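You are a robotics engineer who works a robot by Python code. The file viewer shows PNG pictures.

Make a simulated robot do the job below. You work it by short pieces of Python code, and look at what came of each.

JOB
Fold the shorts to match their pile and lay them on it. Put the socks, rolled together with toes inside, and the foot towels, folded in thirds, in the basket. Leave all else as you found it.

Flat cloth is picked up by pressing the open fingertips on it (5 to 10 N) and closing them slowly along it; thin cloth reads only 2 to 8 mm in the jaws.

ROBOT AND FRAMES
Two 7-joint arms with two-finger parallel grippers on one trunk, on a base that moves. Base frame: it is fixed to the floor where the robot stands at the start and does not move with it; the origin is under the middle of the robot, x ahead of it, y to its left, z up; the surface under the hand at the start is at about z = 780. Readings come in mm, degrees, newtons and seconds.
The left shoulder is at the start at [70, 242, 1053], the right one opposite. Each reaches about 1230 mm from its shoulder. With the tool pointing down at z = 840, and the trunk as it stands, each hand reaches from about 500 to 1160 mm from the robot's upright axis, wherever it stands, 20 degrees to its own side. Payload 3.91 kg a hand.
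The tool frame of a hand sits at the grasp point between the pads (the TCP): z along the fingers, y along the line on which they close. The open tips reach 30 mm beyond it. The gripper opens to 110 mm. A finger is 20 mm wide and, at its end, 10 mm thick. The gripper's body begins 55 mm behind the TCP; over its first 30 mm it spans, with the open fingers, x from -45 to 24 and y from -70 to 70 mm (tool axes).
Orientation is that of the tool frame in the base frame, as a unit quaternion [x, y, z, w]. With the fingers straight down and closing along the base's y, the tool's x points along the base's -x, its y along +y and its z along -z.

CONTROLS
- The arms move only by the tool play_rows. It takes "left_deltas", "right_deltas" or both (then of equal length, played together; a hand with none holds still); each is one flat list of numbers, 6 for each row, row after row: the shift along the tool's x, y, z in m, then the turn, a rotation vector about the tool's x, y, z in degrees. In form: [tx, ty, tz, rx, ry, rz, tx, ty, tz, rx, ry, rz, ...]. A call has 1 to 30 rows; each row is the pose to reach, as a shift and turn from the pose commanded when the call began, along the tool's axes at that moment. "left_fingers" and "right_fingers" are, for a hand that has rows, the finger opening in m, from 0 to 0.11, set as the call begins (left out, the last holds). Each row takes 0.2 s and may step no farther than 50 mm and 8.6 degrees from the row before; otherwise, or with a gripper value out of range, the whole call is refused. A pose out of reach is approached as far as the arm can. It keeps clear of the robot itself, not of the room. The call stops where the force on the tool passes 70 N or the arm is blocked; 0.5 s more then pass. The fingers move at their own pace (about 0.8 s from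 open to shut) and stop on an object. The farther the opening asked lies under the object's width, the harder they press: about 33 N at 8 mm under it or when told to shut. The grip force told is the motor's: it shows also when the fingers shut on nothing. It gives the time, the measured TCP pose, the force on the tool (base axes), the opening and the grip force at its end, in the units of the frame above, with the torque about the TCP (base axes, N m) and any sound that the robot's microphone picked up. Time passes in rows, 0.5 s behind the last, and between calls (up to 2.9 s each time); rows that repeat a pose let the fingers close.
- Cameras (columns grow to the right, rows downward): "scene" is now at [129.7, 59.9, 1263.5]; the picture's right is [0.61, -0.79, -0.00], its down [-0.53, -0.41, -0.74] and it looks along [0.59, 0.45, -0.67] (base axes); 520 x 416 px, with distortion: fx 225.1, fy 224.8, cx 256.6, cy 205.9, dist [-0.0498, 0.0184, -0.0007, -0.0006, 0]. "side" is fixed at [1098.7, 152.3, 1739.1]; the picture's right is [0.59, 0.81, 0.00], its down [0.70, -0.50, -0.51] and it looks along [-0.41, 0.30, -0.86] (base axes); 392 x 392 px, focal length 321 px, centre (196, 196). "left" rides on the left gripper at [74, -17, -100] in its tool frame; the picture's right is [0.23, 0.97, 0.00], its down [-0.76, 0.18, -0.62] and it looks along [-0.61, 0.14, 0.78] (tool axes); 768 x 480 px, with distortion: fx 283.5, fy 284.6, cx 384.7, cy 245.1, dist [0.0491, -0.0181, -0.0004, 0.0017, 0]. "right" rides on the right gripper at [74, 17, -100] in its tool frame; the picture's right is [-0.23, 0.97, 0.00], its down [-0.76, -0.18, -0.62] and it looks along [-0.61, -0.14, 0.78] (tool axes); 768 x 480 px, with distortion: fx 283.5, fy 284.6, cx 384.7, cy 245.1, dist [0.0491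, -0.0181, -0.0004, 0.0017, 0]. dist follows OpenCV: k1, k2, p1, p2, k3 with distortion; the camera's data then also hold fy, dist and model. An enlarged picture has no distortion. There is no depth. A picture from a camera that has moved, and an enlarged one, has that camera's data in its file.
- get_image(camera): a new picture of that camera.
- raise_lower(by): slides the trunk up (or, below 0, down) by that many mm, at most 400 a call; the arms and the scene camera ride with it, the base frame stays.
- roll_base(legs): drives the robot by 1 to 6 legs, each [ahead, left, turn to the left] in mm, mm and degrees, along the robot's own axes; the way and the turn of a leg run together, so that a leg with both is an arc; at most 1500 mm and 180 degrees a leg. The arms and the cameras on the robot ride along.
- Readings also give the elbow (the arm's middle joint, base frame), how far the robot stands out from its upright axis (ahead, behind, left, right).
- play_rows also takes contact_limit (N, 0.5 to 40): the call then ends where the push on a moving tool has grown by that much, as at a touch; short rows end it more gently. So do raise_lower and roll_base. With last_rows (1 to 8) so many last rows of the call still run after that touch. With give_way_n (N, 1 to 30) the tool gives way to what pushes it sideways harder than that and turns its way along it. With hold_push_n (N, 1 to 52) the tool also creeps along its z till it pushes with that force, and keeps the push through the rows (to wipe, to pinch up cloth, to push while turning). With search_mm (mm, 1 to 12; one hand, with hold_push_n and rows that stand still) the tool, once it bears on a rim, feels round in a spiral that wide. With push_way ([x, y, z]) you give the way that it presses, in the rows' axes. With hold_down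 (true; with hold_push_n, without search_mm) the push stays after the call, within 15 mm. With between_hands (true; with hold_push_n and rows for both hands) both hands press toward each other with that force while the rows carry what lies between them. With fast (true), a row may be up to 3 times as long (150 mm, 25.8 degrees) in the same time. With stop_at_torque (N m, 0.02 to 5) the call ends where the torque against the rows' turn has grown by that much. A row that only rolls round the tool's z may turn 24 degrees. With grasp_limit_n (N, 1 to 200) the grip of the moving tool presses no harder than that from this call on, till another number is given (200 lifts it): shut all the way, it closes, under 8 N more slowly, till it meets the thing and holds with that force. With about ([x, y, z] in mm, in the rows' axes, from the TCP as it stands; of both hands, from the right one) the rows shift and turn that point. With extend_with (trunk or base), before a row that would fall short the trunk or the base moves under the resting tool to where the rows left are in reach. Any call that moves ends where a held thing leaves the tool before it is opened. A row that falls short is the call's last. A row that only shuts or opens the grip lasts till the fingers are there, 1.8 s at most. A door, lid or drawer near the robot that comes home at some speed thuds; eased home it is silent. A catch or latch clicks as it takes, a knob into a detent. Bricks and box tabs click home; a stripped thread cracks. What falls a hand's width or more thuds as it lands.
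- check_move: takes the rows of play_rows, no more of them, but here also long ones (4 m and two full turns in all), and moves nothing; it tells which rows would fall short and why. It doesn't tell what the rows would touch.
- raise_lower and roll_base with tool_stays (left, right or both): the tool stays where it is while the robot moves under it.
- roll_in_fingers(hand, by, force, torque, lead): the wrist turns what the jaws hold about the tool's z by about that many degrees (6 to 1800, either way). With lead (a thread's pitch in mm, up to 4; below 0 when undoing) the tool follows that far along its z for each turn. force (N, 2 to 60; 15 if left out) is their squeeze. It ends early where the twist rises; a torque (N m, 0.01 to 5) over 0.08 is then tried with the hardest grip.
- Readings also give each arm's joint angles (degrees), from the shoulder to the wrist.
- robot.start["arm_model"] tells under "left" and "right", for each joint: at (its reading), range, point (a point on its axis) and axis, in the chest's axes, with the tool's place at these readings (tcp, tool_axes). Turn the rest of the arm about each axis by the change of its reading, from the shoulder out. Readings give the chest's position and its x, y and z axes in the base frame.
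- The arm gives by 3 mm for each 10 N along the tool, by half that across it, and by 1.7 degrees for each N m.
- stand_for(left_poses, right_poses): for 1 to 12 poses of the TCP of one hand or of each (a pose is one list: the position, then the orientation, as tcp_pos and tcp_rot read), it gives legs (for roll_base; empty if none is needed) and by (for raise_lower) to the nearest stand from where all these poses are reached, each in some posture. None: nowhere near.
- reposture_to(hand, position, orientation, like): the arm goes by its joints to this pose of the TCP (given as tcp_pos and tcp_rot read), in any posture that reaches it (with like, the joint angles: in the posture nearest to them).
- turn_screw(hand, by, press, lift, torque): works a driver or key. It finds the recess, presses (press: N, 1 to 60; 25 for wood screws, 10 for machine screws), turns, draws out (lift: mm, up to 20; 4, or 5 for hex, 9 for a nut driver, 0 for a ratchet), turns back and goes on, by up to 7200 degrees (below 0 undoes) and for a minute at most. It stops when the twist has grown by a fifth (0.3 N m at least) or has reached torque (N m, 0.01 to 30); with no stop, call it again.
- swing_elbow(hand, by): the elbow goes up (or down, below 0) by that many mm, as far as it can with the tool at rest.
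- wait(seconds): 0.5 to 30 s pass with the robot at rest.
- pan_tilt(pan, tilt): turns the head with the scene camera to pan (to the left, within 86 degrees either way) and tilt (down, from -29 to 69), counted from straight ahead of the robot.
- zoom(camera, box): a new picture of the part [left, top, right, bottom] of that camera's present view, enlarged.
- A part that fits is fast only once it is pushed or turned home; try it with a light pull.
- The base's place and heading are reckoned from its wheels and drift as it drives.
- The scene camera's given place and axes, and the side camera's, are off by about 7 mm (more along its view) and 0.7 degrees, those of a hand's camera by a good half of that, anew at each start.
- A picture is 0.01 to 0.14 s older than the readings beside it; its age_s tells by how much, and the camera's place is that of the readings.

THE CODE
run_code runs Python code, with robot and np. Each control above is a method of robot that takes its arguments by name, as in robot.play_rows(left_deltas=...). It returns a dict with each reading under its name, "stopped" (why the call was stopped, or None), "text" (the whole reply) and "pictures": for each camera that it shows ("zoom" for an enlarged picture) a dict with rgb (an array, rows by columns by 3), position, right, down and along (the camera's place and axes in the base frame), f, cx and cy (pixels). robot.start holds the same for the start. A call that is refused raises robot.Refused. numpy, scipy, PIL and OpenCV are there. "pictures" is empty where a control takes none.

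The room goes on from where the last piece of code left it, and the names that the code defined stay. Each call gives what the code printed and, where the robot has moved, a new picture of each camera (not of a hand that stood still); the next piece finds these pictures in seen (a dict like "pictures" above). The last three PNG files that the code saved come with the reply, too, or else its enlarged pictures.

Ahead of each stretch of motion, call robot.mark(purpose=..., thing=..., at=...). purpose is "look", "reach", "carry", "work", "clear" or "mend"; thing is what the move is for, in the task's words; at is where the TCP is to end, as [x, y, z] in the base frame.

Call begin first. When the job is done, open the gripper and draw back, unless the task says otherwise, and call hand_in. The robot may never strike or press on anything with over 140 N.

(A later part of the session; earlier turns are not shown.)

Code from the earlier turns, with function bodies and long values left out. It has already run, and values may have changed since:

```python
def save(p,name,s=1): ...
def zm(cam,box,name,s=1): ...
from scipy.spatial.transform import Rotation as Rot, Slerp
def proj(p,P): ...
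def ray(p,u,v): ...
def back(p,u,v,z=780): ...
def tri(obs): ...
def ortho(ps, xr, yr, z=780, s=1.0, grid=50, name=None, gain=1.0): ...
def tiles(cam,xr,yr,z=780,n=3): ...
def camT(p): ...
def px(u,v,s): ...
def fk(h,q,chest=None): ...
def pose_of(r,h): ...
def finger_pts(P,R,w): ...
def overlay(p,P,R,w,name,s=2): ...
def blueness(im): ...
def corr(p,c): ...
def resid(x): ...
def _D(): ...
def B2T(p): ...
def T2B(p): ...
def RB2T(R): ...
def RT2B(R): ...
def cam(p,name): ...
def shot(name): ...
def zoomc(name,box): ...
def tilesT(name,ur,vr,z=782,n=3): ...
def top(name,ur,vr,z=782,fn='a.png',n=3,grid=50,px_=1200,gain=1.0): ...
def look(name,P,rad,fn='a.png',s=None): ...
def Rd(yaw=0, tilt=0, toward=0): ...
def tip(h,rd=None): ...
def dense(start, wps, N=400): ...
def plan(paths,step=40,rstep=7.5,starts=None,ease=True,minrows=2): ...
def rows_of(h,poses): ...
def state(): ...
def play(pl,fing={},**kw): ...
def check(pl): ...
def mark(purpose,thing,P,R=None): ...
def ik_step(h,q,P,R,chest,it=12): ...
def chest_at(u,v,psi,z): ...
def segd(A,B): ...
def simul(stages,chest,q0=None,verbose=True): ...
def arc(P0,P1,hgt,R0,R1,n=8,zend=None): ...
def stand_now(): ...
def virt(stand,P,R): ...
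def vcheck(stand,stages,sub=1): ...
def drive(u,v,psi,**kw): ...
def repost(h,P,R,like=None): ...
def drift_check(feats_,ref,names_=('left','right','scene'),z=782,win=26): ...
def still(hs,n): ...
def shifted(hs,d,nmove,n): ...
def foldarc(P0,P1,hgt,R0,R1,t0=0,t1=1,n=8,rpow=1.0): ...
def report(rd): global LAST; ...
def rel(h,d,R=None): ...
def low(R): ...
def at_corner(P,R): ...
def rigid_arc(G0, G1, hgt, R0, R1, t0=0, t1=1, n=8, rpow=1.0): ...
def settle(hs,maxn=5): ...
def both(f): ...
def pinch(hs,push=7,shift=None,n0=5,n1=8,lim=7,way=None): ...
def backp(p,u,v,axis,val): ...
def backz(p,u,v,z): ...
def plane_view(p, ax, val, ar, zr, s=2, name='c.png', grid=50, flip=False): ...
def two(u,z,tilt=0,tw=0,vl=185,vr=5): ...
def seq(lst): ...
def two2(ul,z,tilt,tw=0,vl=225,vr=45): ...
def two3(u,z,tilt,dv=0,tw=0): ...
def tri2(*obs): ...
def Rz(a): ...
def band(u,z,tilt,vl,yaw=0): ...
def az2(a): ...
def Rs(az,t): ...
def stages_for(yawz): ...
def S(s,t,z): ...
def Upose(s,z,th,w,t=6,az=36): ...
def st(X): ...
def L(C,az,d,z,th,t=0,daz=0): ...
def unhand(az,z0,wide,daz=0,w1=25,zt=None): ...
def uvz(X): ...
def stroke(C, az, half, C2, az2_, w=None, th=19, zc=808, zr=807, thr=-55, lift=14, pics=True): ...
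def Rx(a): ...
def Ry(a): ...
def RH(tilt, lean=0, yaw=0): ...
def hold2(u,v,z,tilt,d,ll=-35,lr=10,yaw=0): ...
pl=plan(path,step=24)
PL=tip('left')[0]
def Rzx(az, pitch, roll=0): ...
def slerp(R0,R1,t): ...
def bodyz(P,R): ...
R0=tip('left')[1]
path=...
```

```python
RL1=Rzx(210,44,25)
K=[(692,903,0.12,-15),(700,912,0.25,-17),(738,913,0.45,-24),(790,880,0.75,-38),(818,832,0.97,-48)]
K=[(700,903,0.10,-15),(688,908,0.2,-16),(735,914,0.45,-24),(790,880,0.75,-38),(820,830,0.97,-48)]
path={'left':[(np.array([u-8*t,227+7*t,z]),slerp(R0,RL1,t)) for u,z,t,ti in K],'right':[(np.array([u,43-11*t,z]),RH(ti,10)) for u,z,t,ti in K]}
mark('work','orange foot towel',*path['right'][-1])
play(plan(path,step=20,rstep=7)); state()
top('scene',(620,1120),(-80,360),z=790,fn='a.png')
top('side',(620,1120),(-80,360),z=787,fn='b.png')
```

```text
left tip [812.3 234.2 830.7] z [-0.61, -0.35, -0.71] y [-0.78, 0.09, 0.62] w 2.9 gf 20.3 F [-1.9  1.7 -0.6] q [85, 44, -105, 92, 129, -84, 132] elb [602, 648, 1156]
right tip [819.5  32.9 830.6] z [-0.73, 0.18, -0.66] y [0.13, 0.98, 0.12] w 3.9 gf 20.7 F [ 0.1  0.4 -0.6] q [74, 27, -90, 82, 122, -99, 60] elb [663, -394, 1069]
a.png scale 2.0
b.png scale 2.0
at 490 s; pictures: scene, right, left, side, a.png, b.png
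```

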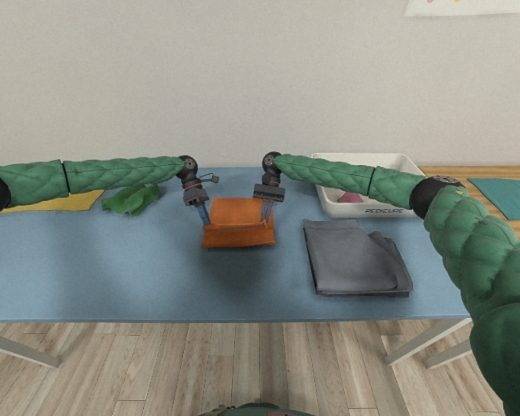

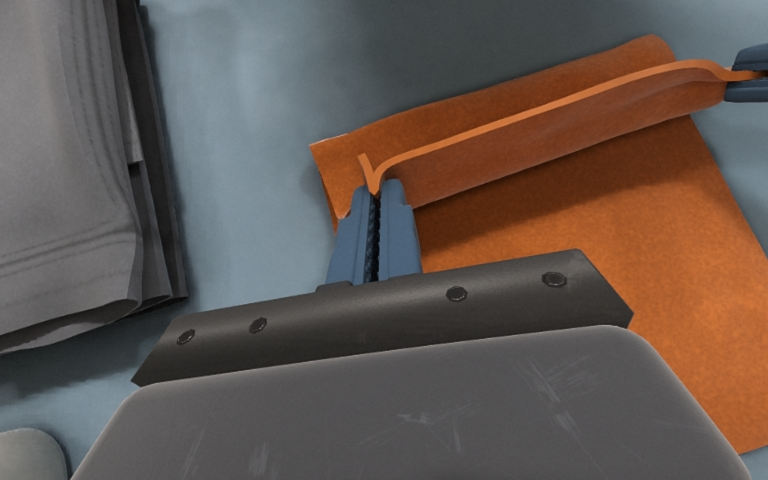

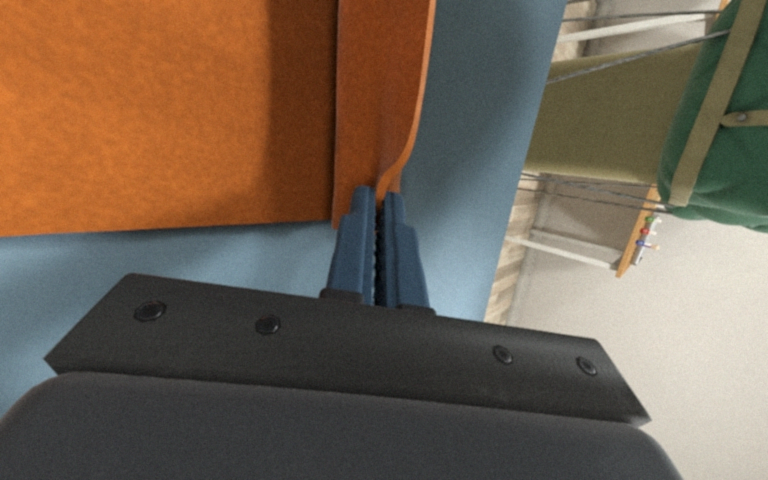

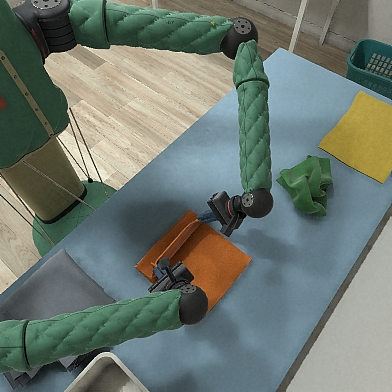

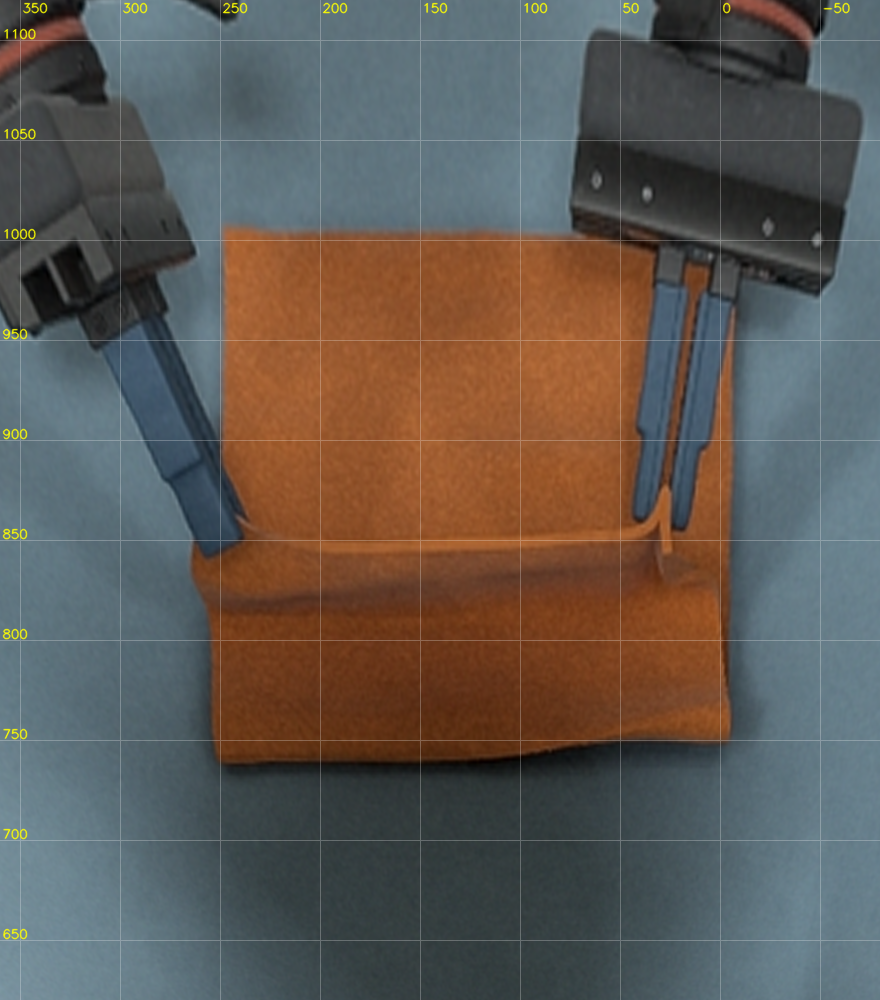

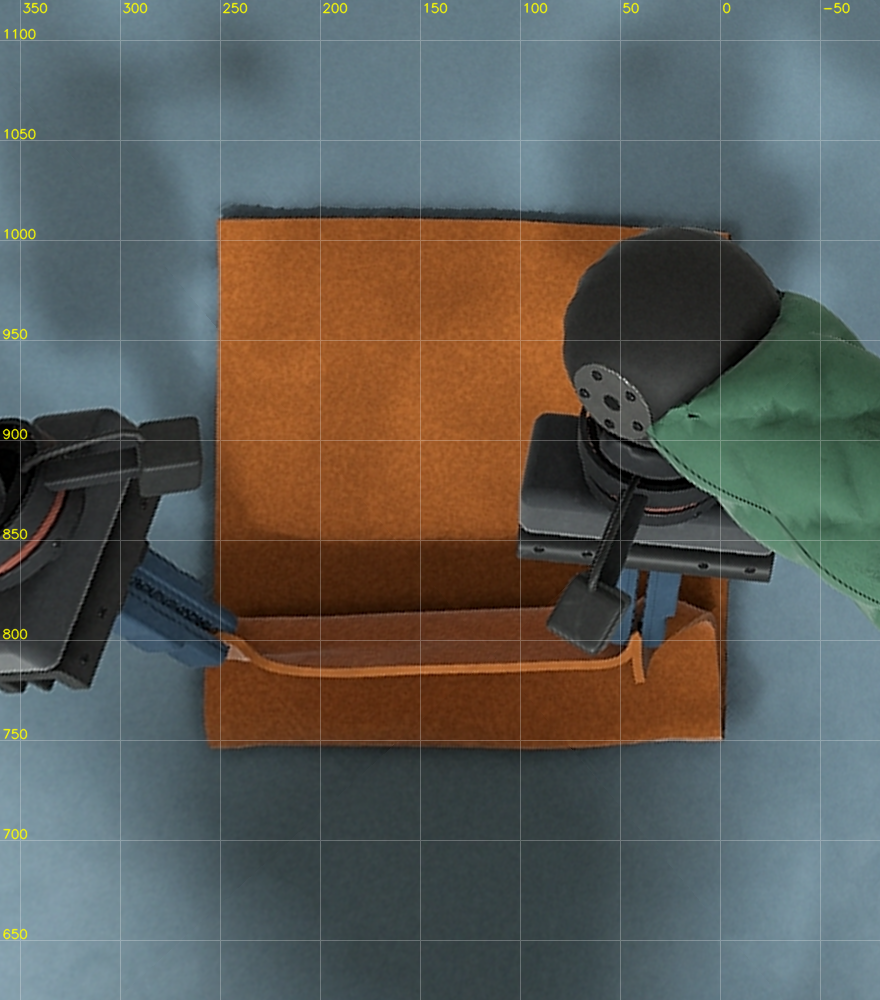

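```python
RL2=Rzx(208,41,20)
path={'left':[(np.array([842,235,823.]),RL1),(np.array([857,236,803.]),RL2)],'right':[(np.array([850,31,823.]),RH(-52,8)),(np.array([866,29,802.]),RH(-55,6))]}
print([round(bodyz(*x)) for x in path['left']],[round(bodyz(*x)) for x in path['right']])
mark('work','orange foot towel',*path['right'][-1])
play(plan(path,step=14,rstep=6)); state()
top('scene',(680,1060),(-60,320),z=790,fn='a.png')
top('side',(680,1060),(-60,320),z=789,fn='b.png')
```

```text
[823, 798] [833, 809]
left tip [856.8 235.9 802.5] z [-0.67, -0.36, -0.65] y [-0.7, 0.02, 0.71] w 2.9 gf 20.3 F [-2.7  1.6 -0.5] q [83, 38, -106, 80, 133, -89, 132] elb [630, 607, 1138]
right tip [866.3  29.2 801.9] z [-0.82, 0.11, -0.57] y [0.09, 0.99, 0.06] w 3.9 gf 20.4 F [ 0.3  1.4 -0.7] q [75, 20, -94, 66, 125, -108, 53] elb [686, -331, 1065]
a.png scale 2.632
b.png scale 2.632
at 492 s; pictures: scene, right, left, side, a.png, b.png
```

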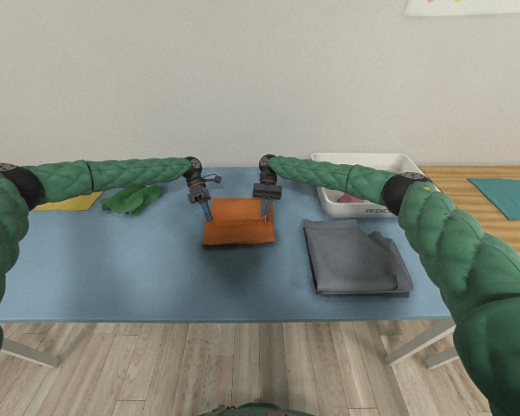

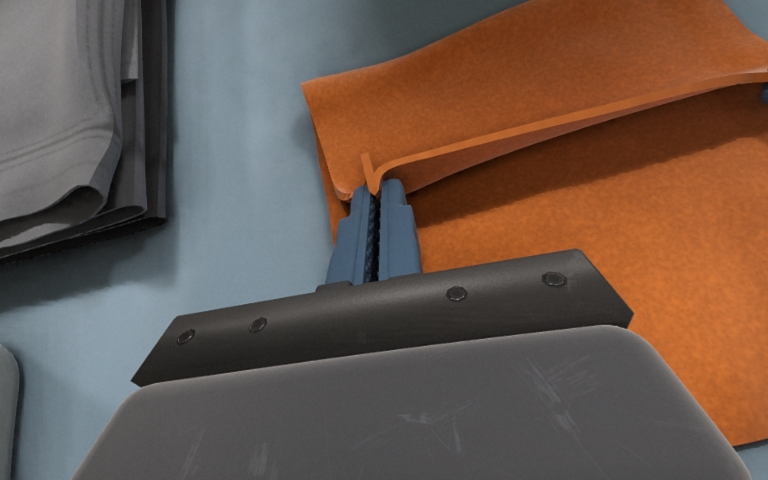

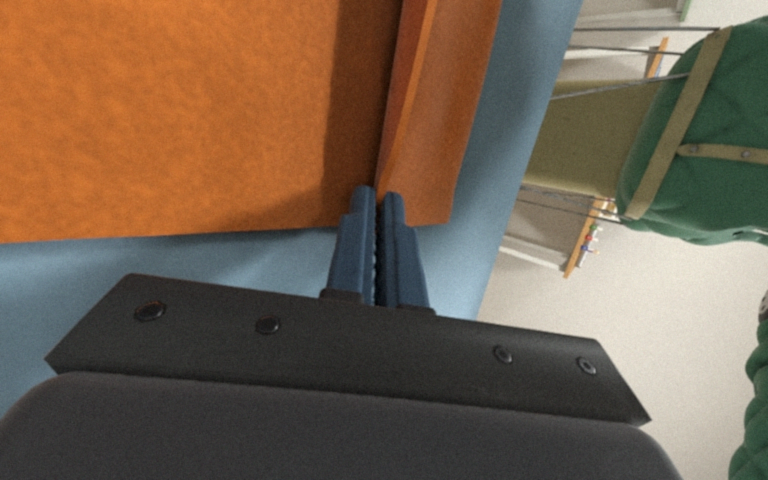

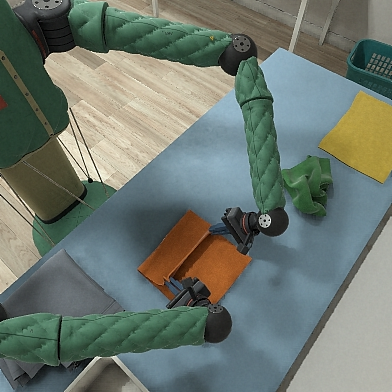

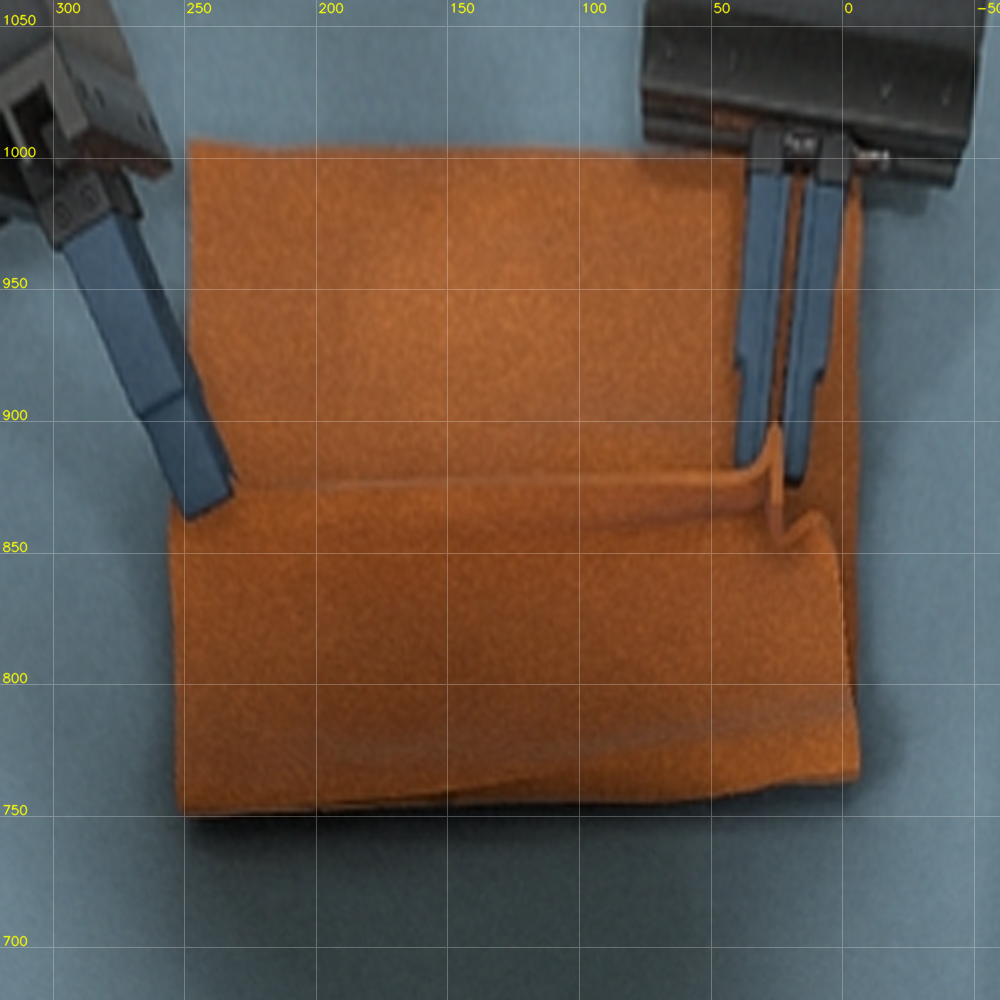

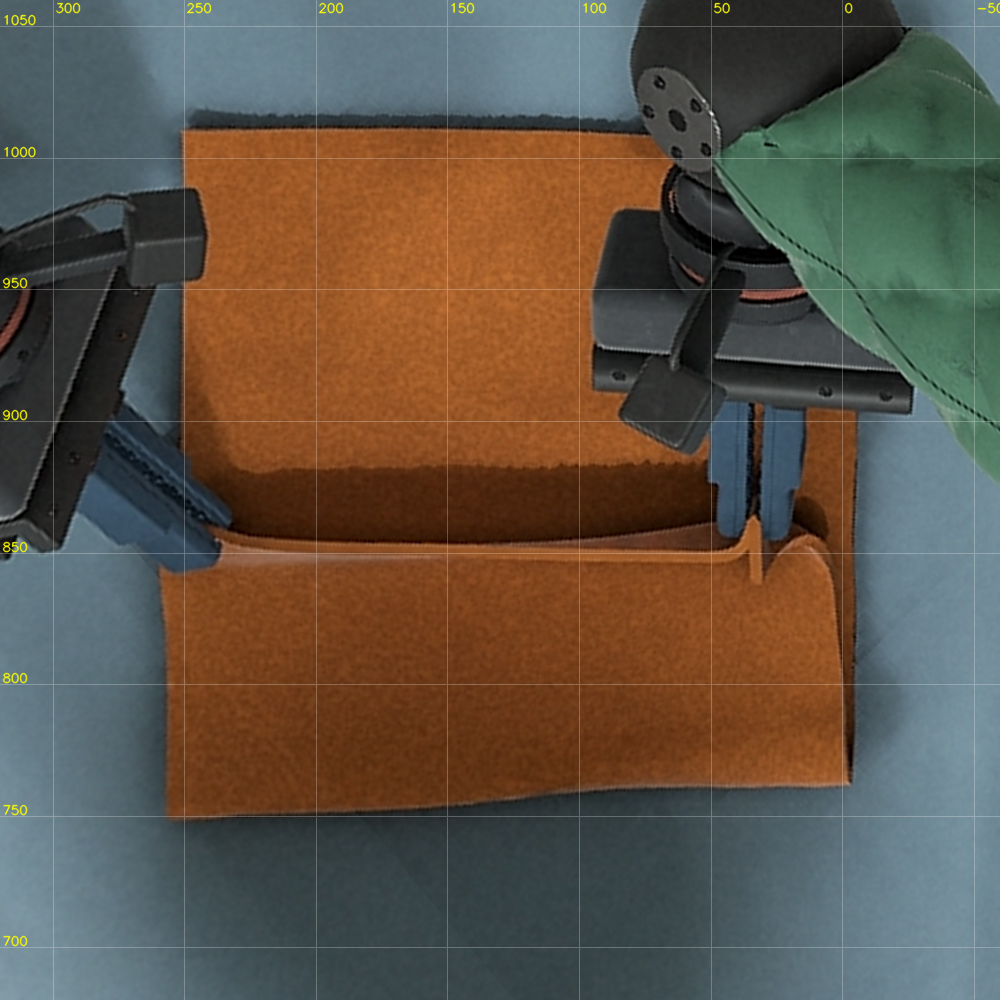

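```python
RP=RH(-45,0)
path={'left':[(np.array([860,237,805.]),RL2),(np.array([895,250,826.]),RL2),(np.array([950,245,850.]),slerp(RL2,RP,0.55)),(np.array([1000,224,830.]),RP)],
      'right':[(np.array([869,29,803.]),RH(-55,6)),(np.array([905,27,815.]),RH(-55,6)),(np.array([955,25,840.]),RH(-50,3)),(np.array([995,24,830.]),RP)]}
simul([('go',path)],chest_at(*stand_now()))
mark('clear','orange foot towel',*path['right'][1])
pl=plan(path,step=30,rstep=8)
pl={h:[tip(h)]+pl[h] for h in pl}
play({h:pl[h][:4] for h in pl},{'left':18,'right':24})
mark('reach','orange foot towel',*path['right'][-1])
play({h:pl[h][4:] for h in pl},{'left':36,'right':36}); state()
top('scene',(680,1060),(-60,320),z=789,fn='a.png')
top('side',(680,1060),(-60,320),z=789,fn='b.png')
```

```text
go rows 15 err {'left': 0, 'right': 0} gap 200 elbz 1067 {'left': [86, 14, -116, 42, 127, -110, 26], 'right': [82, 4, -108, 36, 124, -112, 32]}
left tip [1000.5  223.9  830.2] z [-0.71, -0.0, -0.71] y [0.0, 1.0, -0.0] w 35.9 gf 0.0 F [-2.7  2.4  0.3] q [83, 18, -102, 48, 117, -113, 32] elb [707, 433, 1129]
right tip [994.4  23.8 830.3] z [-0.71, 0.0, -0.71] y [-0.01, 1.0, 0.01] w 35.9 gf 0.0 F [ 0.8  0.2 -0.5] q [82, 8, -100, 43, 118, -112, 36] elb [716, -223, 1119]
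a.png scale 2.632
b.png scale 2.632
at 496 s; pictures: scene, right, left, side, a.png, b.png
```

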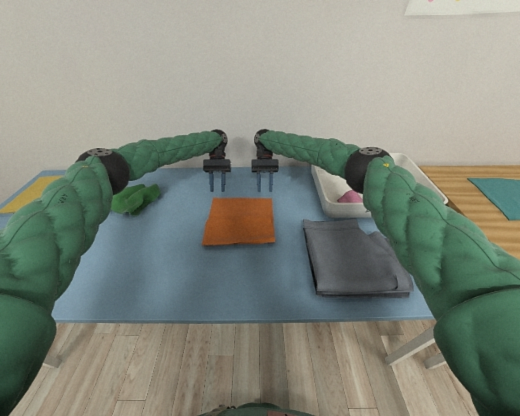

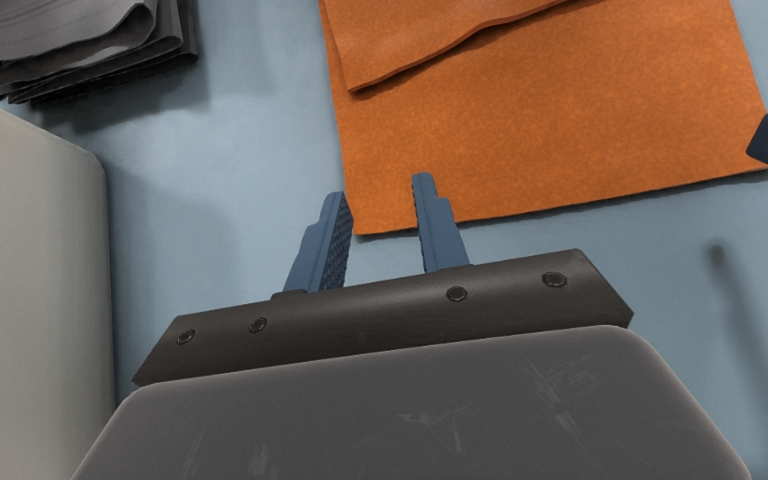

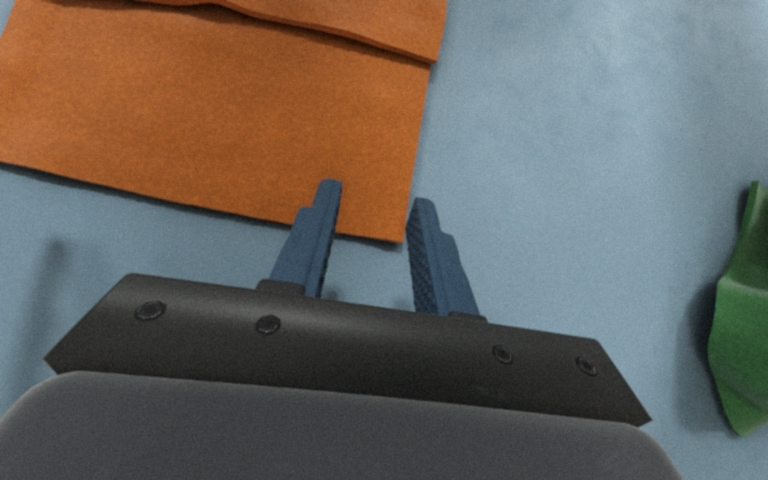

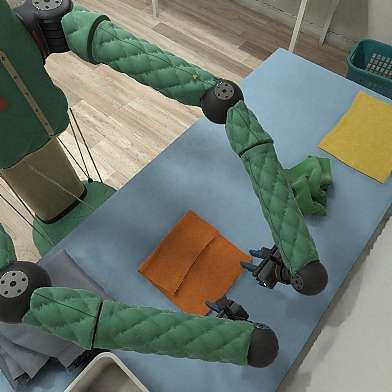

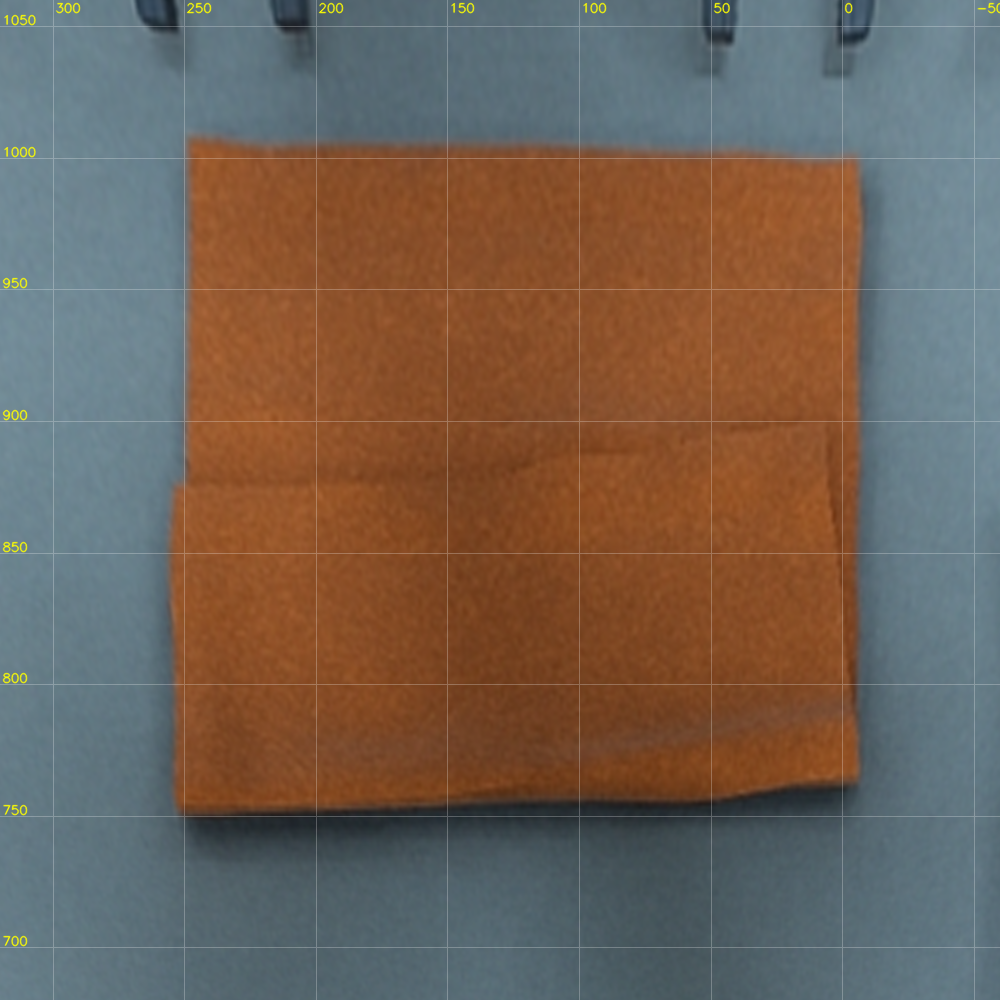

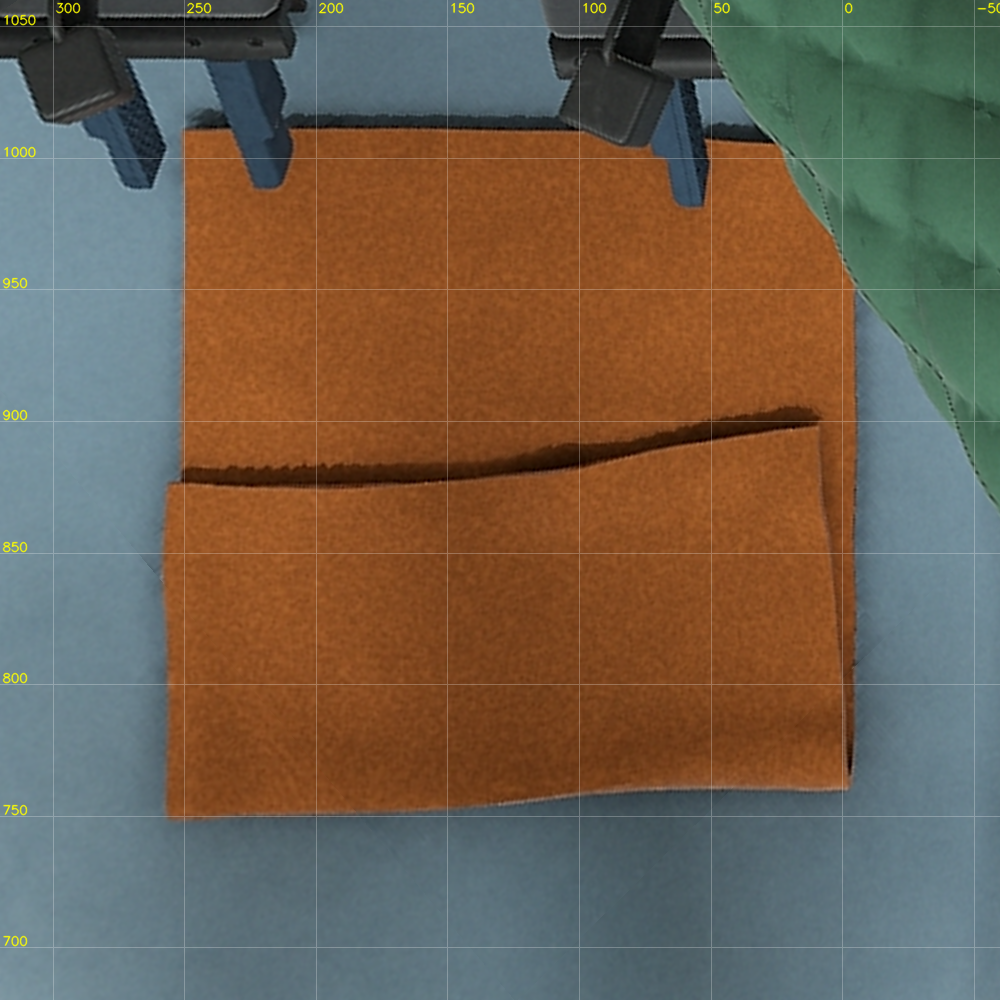

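```python
pr=shot('right'); pl_=shot('left')
pr['s']=1; pl_['s']=1
print('far right',backp(pr,357,235,2,785),'flap R',backp(pr,350,89,2,790))
print('far left',backp(pl_,402,242,2,785),'flap L',backp(pl_,436,61,2,790))
RD=RH(5,0)
PR=at_corner([1004-9,24,789],RP)
path={'left':[(np.array([930,170,870.]),RH(-25,0)),(np.array([840,50,850.]),RD),(np.array([828,32,797.]),RD)],
      'right':[(tip('right')[0]*0.6+PR*0.4,RP),(tip('right')[0]*0.2+PR*0.8,RP),(PR,RP)]}
print(PR); simul([('go',path)],chest_at(*stand_now())); check(plan(path))
```

```text
far right [1002.8   -2.4  785. ] flap R [899.2   9.9 790. ]
far left [1010.   250.4  785. ] flap L [877.4 253.9 790. ]
[987.9  24.  796.1]
go rows 10 err {'left': 0, 'right': 0} gap 160 elbz 953 {'left': [58, 25, -72, 103, 58, -98, 71], 'right': [78, 4, -102, 35, 117, -112, 32]}
check: every row is in reach
at 496 s; pictures: scene, side
```

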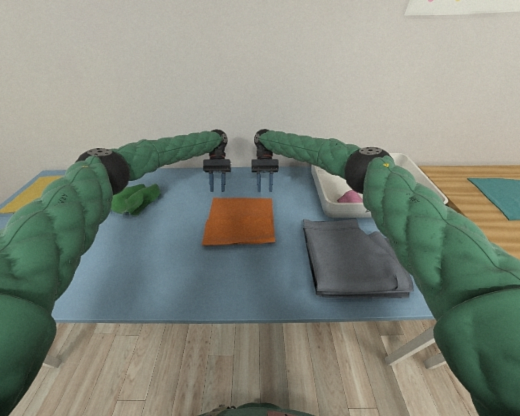

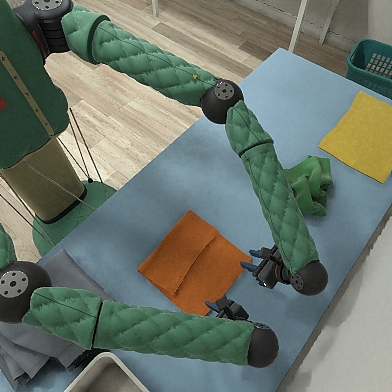

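```python
RD=RH(8,0)
PR=at_corner([1003-9,26,787],RP)
path={'left':[(np.array([930,170,860.]),RH(-25,0)),(np.array([842,55,835.]),RD),(np.array([830,36,796.]),RD)],
      'right':[(tip('right')[0]*0.6+PR*0.4,RP),(tip('right')[0]*0.2+PR*0.8,RP),(PR,RP)]}
mark('mend','orange foot towel',*path['left'][-1])
play(plan(path,step=32))
wayP=RP.T@[0,0,-1]
play(still(['right'],5),hold_push_n=7,push_way=[float(x) for x in wayP],hold_down=True)
wayD=[float(x) for x in RD.T@[0,0,-1]]
play(still(['left'],4),hold_push_n=2.5,push_way=wayD); state()
```

```text
left tip [828.6  36.7 791.1] z [0.14, -0.0, -0.99] y [0.0, 1.0, -0.0] w 35.9 gf 0.0 F [ 0.3 -0.4  0.4] q [88, 26, -108, 107, 73, -71, 86] elb [690, 502, 1175]
right tip [987.8  25.8 789.2] z [-0.71, 0.0, -0.7] y [0.0, 1.0, -0.0] w 35.9 gf 0.0 F [-1.6 -1.   7.9] q [79, 6, -102, 40, 118, -111, 35] elb [714, -208, 1096]
at 501 s; pictures: scene, right, left, side
```

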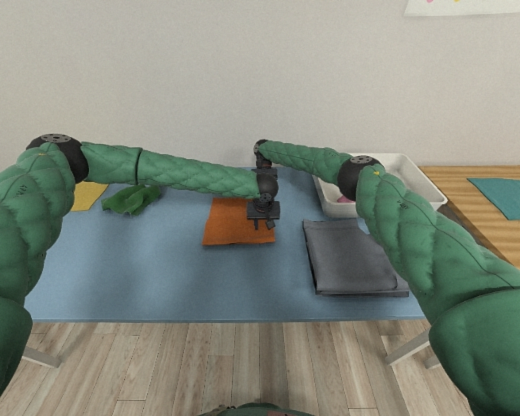

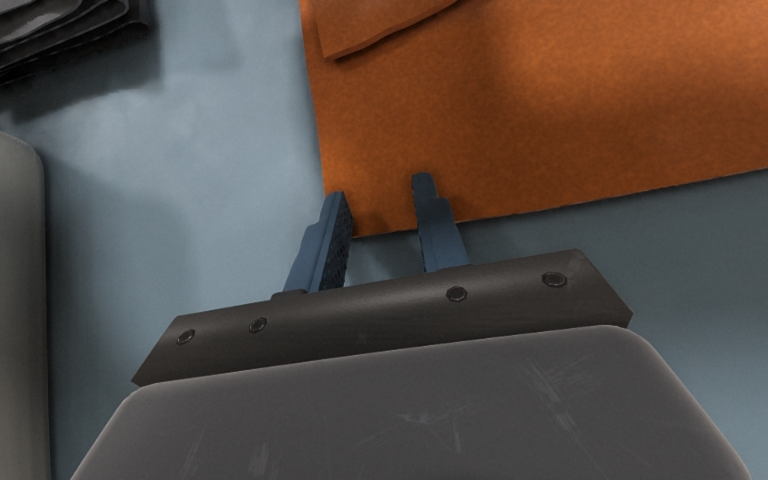

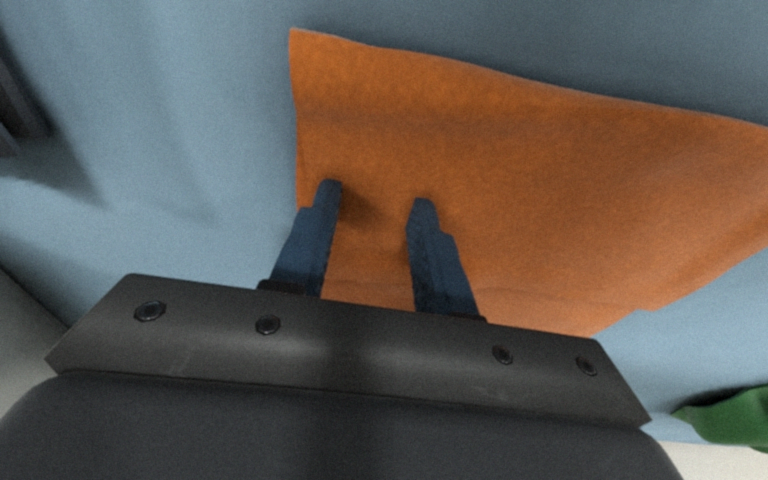

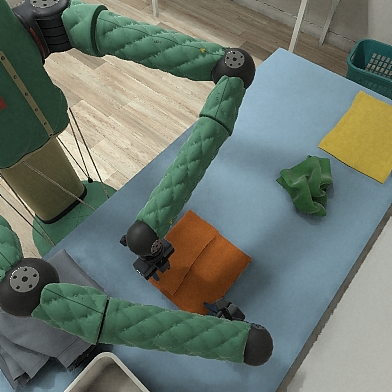

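```python
P,R=tip('left')
pl={'left':[(P,R)]*4+[(P+np.array([-26,-7,0])*t,R) for t in (0.15,0.4,0.65,0.88,1.0)]}
mark('mend','orange foot towel',*pl['left'][-1])
play(pl,hold_push_n=3,push_way=wayD); state()
pr=shot('right'); save(pr,'a.png',1.3)
top('side',(680,1060),(-60,320),z=789,fn='b.png')
```

```text
left tip [803.7  29.5 788.4] z [0.15, 0.0, -0.99] y [0.0, 1.0, 0.0] w 35.9 gf 0.0 F [2.7 1.5 2.6] q [87, 25, -108, 109, 72, -72, 89] elb [691, 500, 1169]
right tip [987.7  25.8 789.2] z [-0.71, 0.0, -0.7] y [0.0, 1.0, -0.0] w 35.9 gf 0.1 F [-1.7 -1.1  7.5] q [79, 6, -102, 40, 118, -111, 35] elb [714, -208, 1096]
b.png scale 2.632
at 504 s; pictures: scene, left, side, a.png, b.png
```

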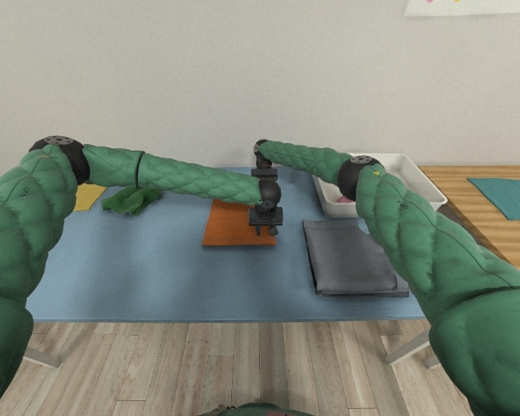

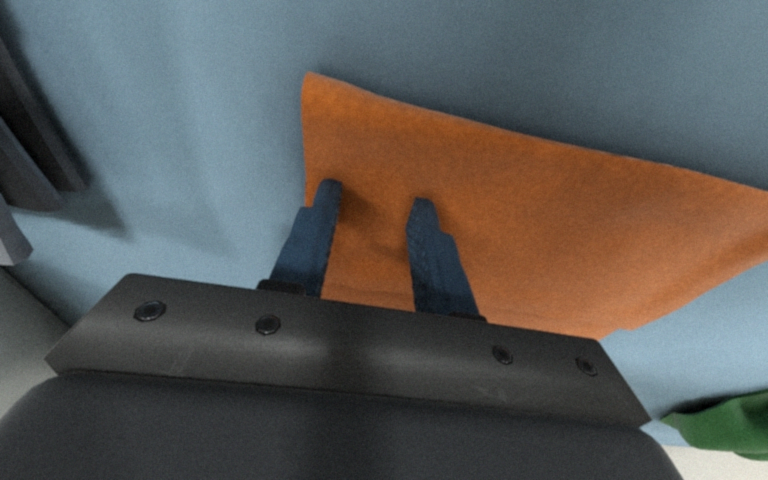

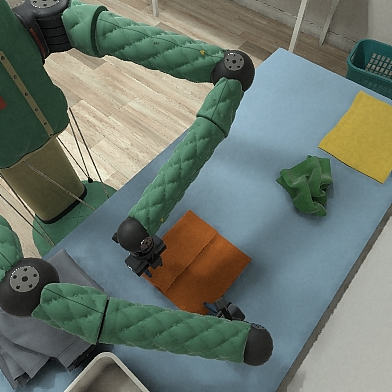

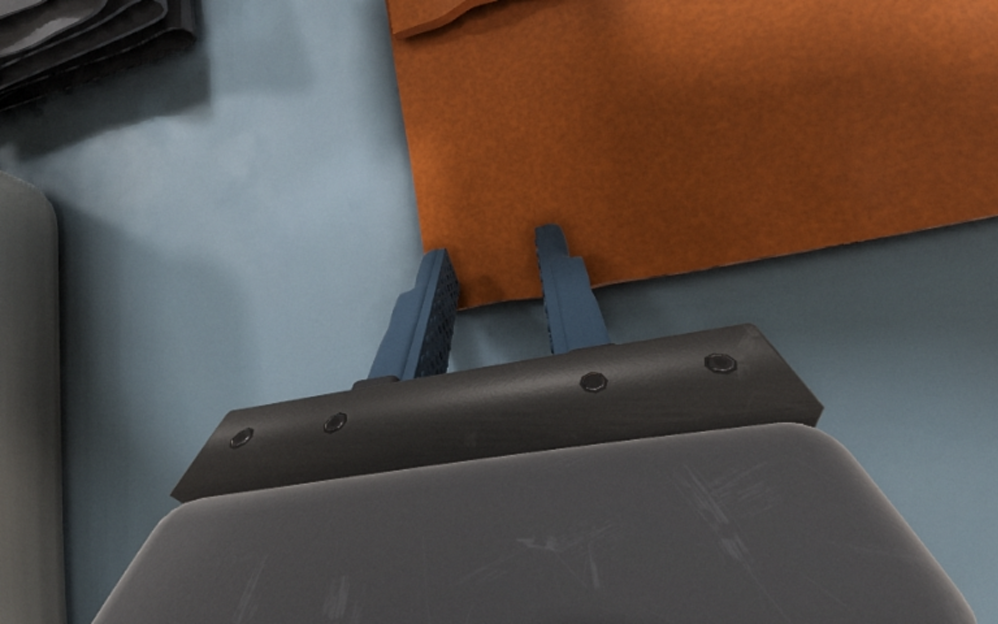

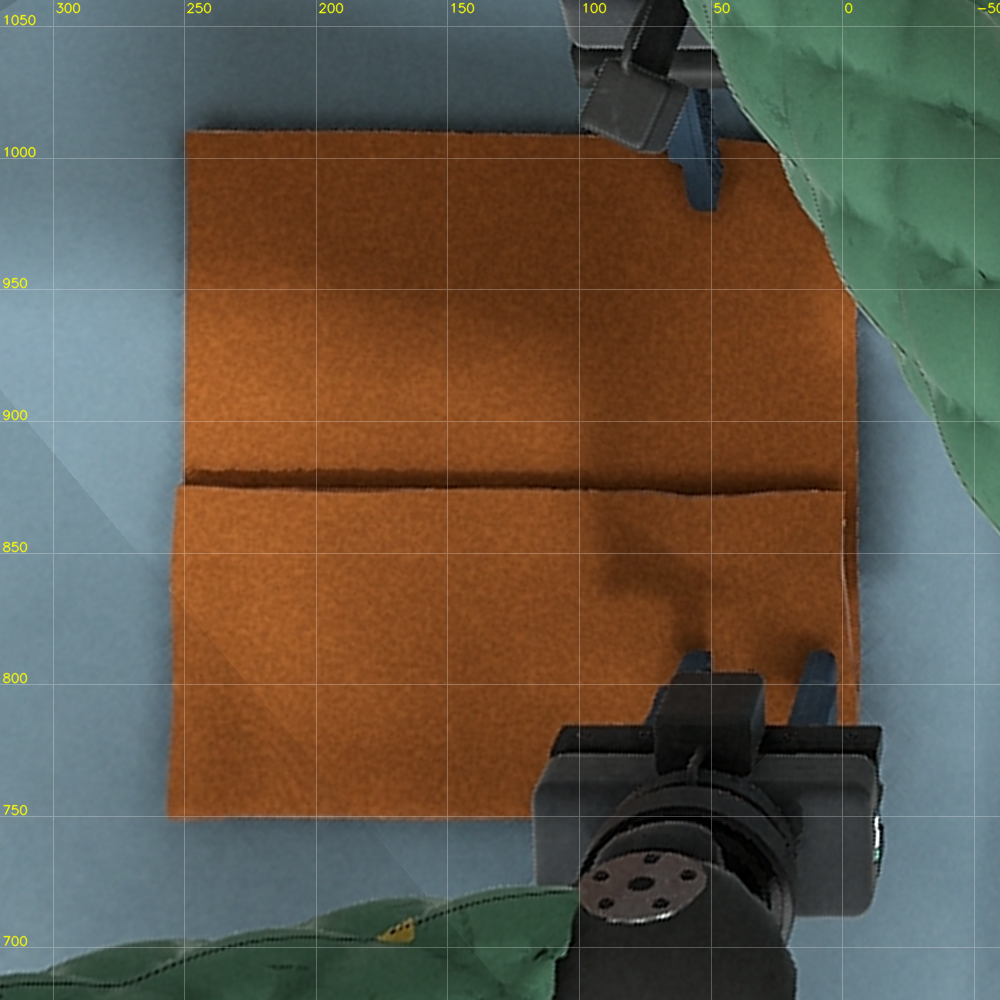

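```python
PLf=at_corner([1009.5-9,221,785],RP)
P,R=tip('left')
path={'left':[(P+[2,2,25],R),(np.array([890,140,860.]),RH(-18,0)),(PLf+[-6,-4,32],RP),(PLf,RP)]}
mark('reach','orange foot towel',*path['left'][-1])
play(plan(path,step=34))
pinch(['left','right'],push=7,way=wayP,n0=4)
```

```text
left tip [994.  218.3 790. ] z [-0.72, -0.01, -0.7] y [-0.0, 1.0, -0.01] w 7.6 gf 4.6 F [-2.7 -5.1  6.2] q [80, 17, -103, 45, 116, -112, 30] elb [707, 420, 1105]
right tip [987.9  28.9 789.2] z [-0.71, 0.01, -0.7] y [0.01, 1.0, 0.0] w 12.0 gf 5.3 F [0.6 7.3 6.5] q [79, 6, -101, 40, 118, -111, 35] elb [713, -208, 1095]
at 515 s; pictures: scene, right, left, side
```

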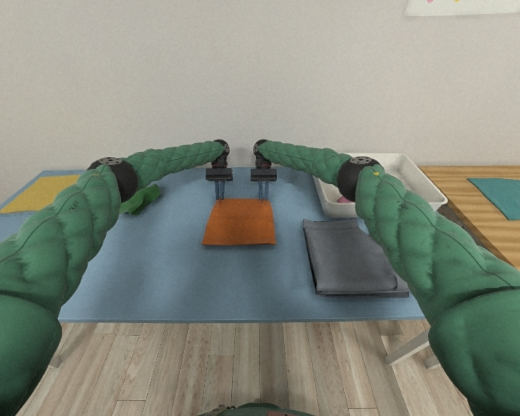

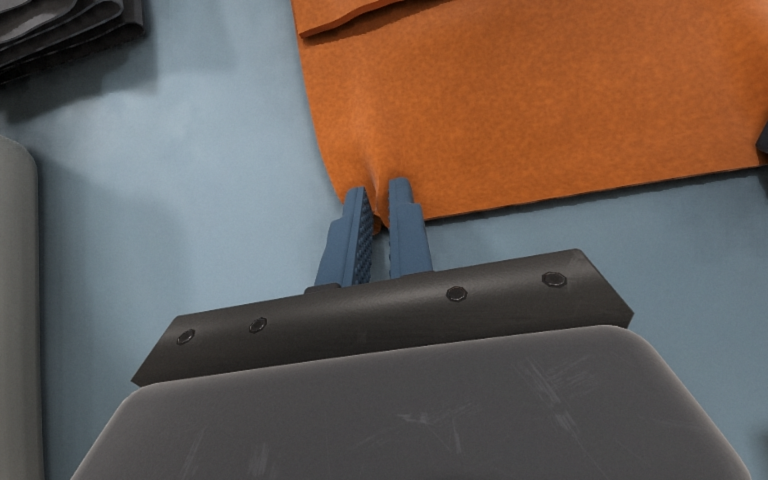

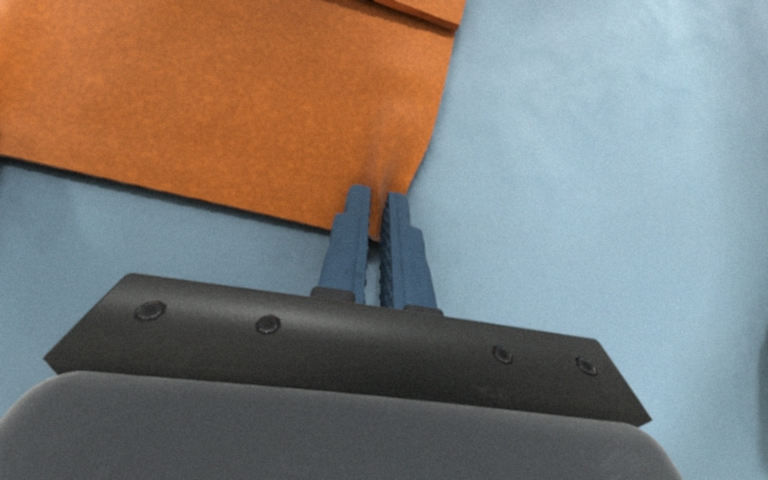

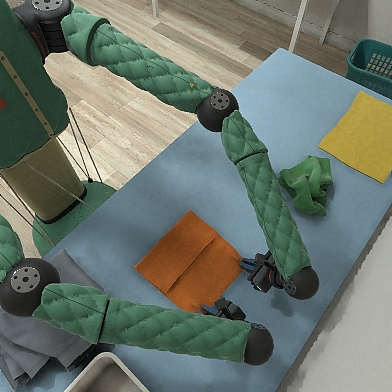

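```python
Pl,Rl=tip('left'); Pr,Rr=tip('right')
ts=(0.35,0.7,1,1,1)
pl={'left':[(Pl+np.array([0,-6*t,0]),Rl) for t in ts],'right':[(Pr+np.array([0,7*t,0]),Rr) for t in ts]}
play(pl,{'left':0,'right':0},hold_push_n=6,push_way=[float(x) for x in wayP],grasp_limit_n=20); state()
a=look('left',tip('left')[0],45,'a.png',1.2); b=look('right',tip('right')[0],45,'b.png',1.2); c=look('scene',[990,120,790],150,'c.png',2)
```

```text
left tip [993.8 213.7 789.8] z [-0.71, -0.0, -0.7] y [-0.0, 1.0, -0.0] w 3.8 gf 21.0 F [-2.8 -1.5  6.9] q [80, 16, -102, 45, 116, -112, 31] elb [706, 418, 1105]
right tip [987.8  34.7 789.4] z [-0.71, 0.0, -0.7] y [0.01, 1.0, -0.0] w 4.2 gf 20.7 F [1.8 4.4 7.6] q [79, 6, -101, 39, 117, -111, 35] elb [713, -204, 1094]
at 517 s; pictures: scene, right, left, side, a.png, b.png, c.png
```

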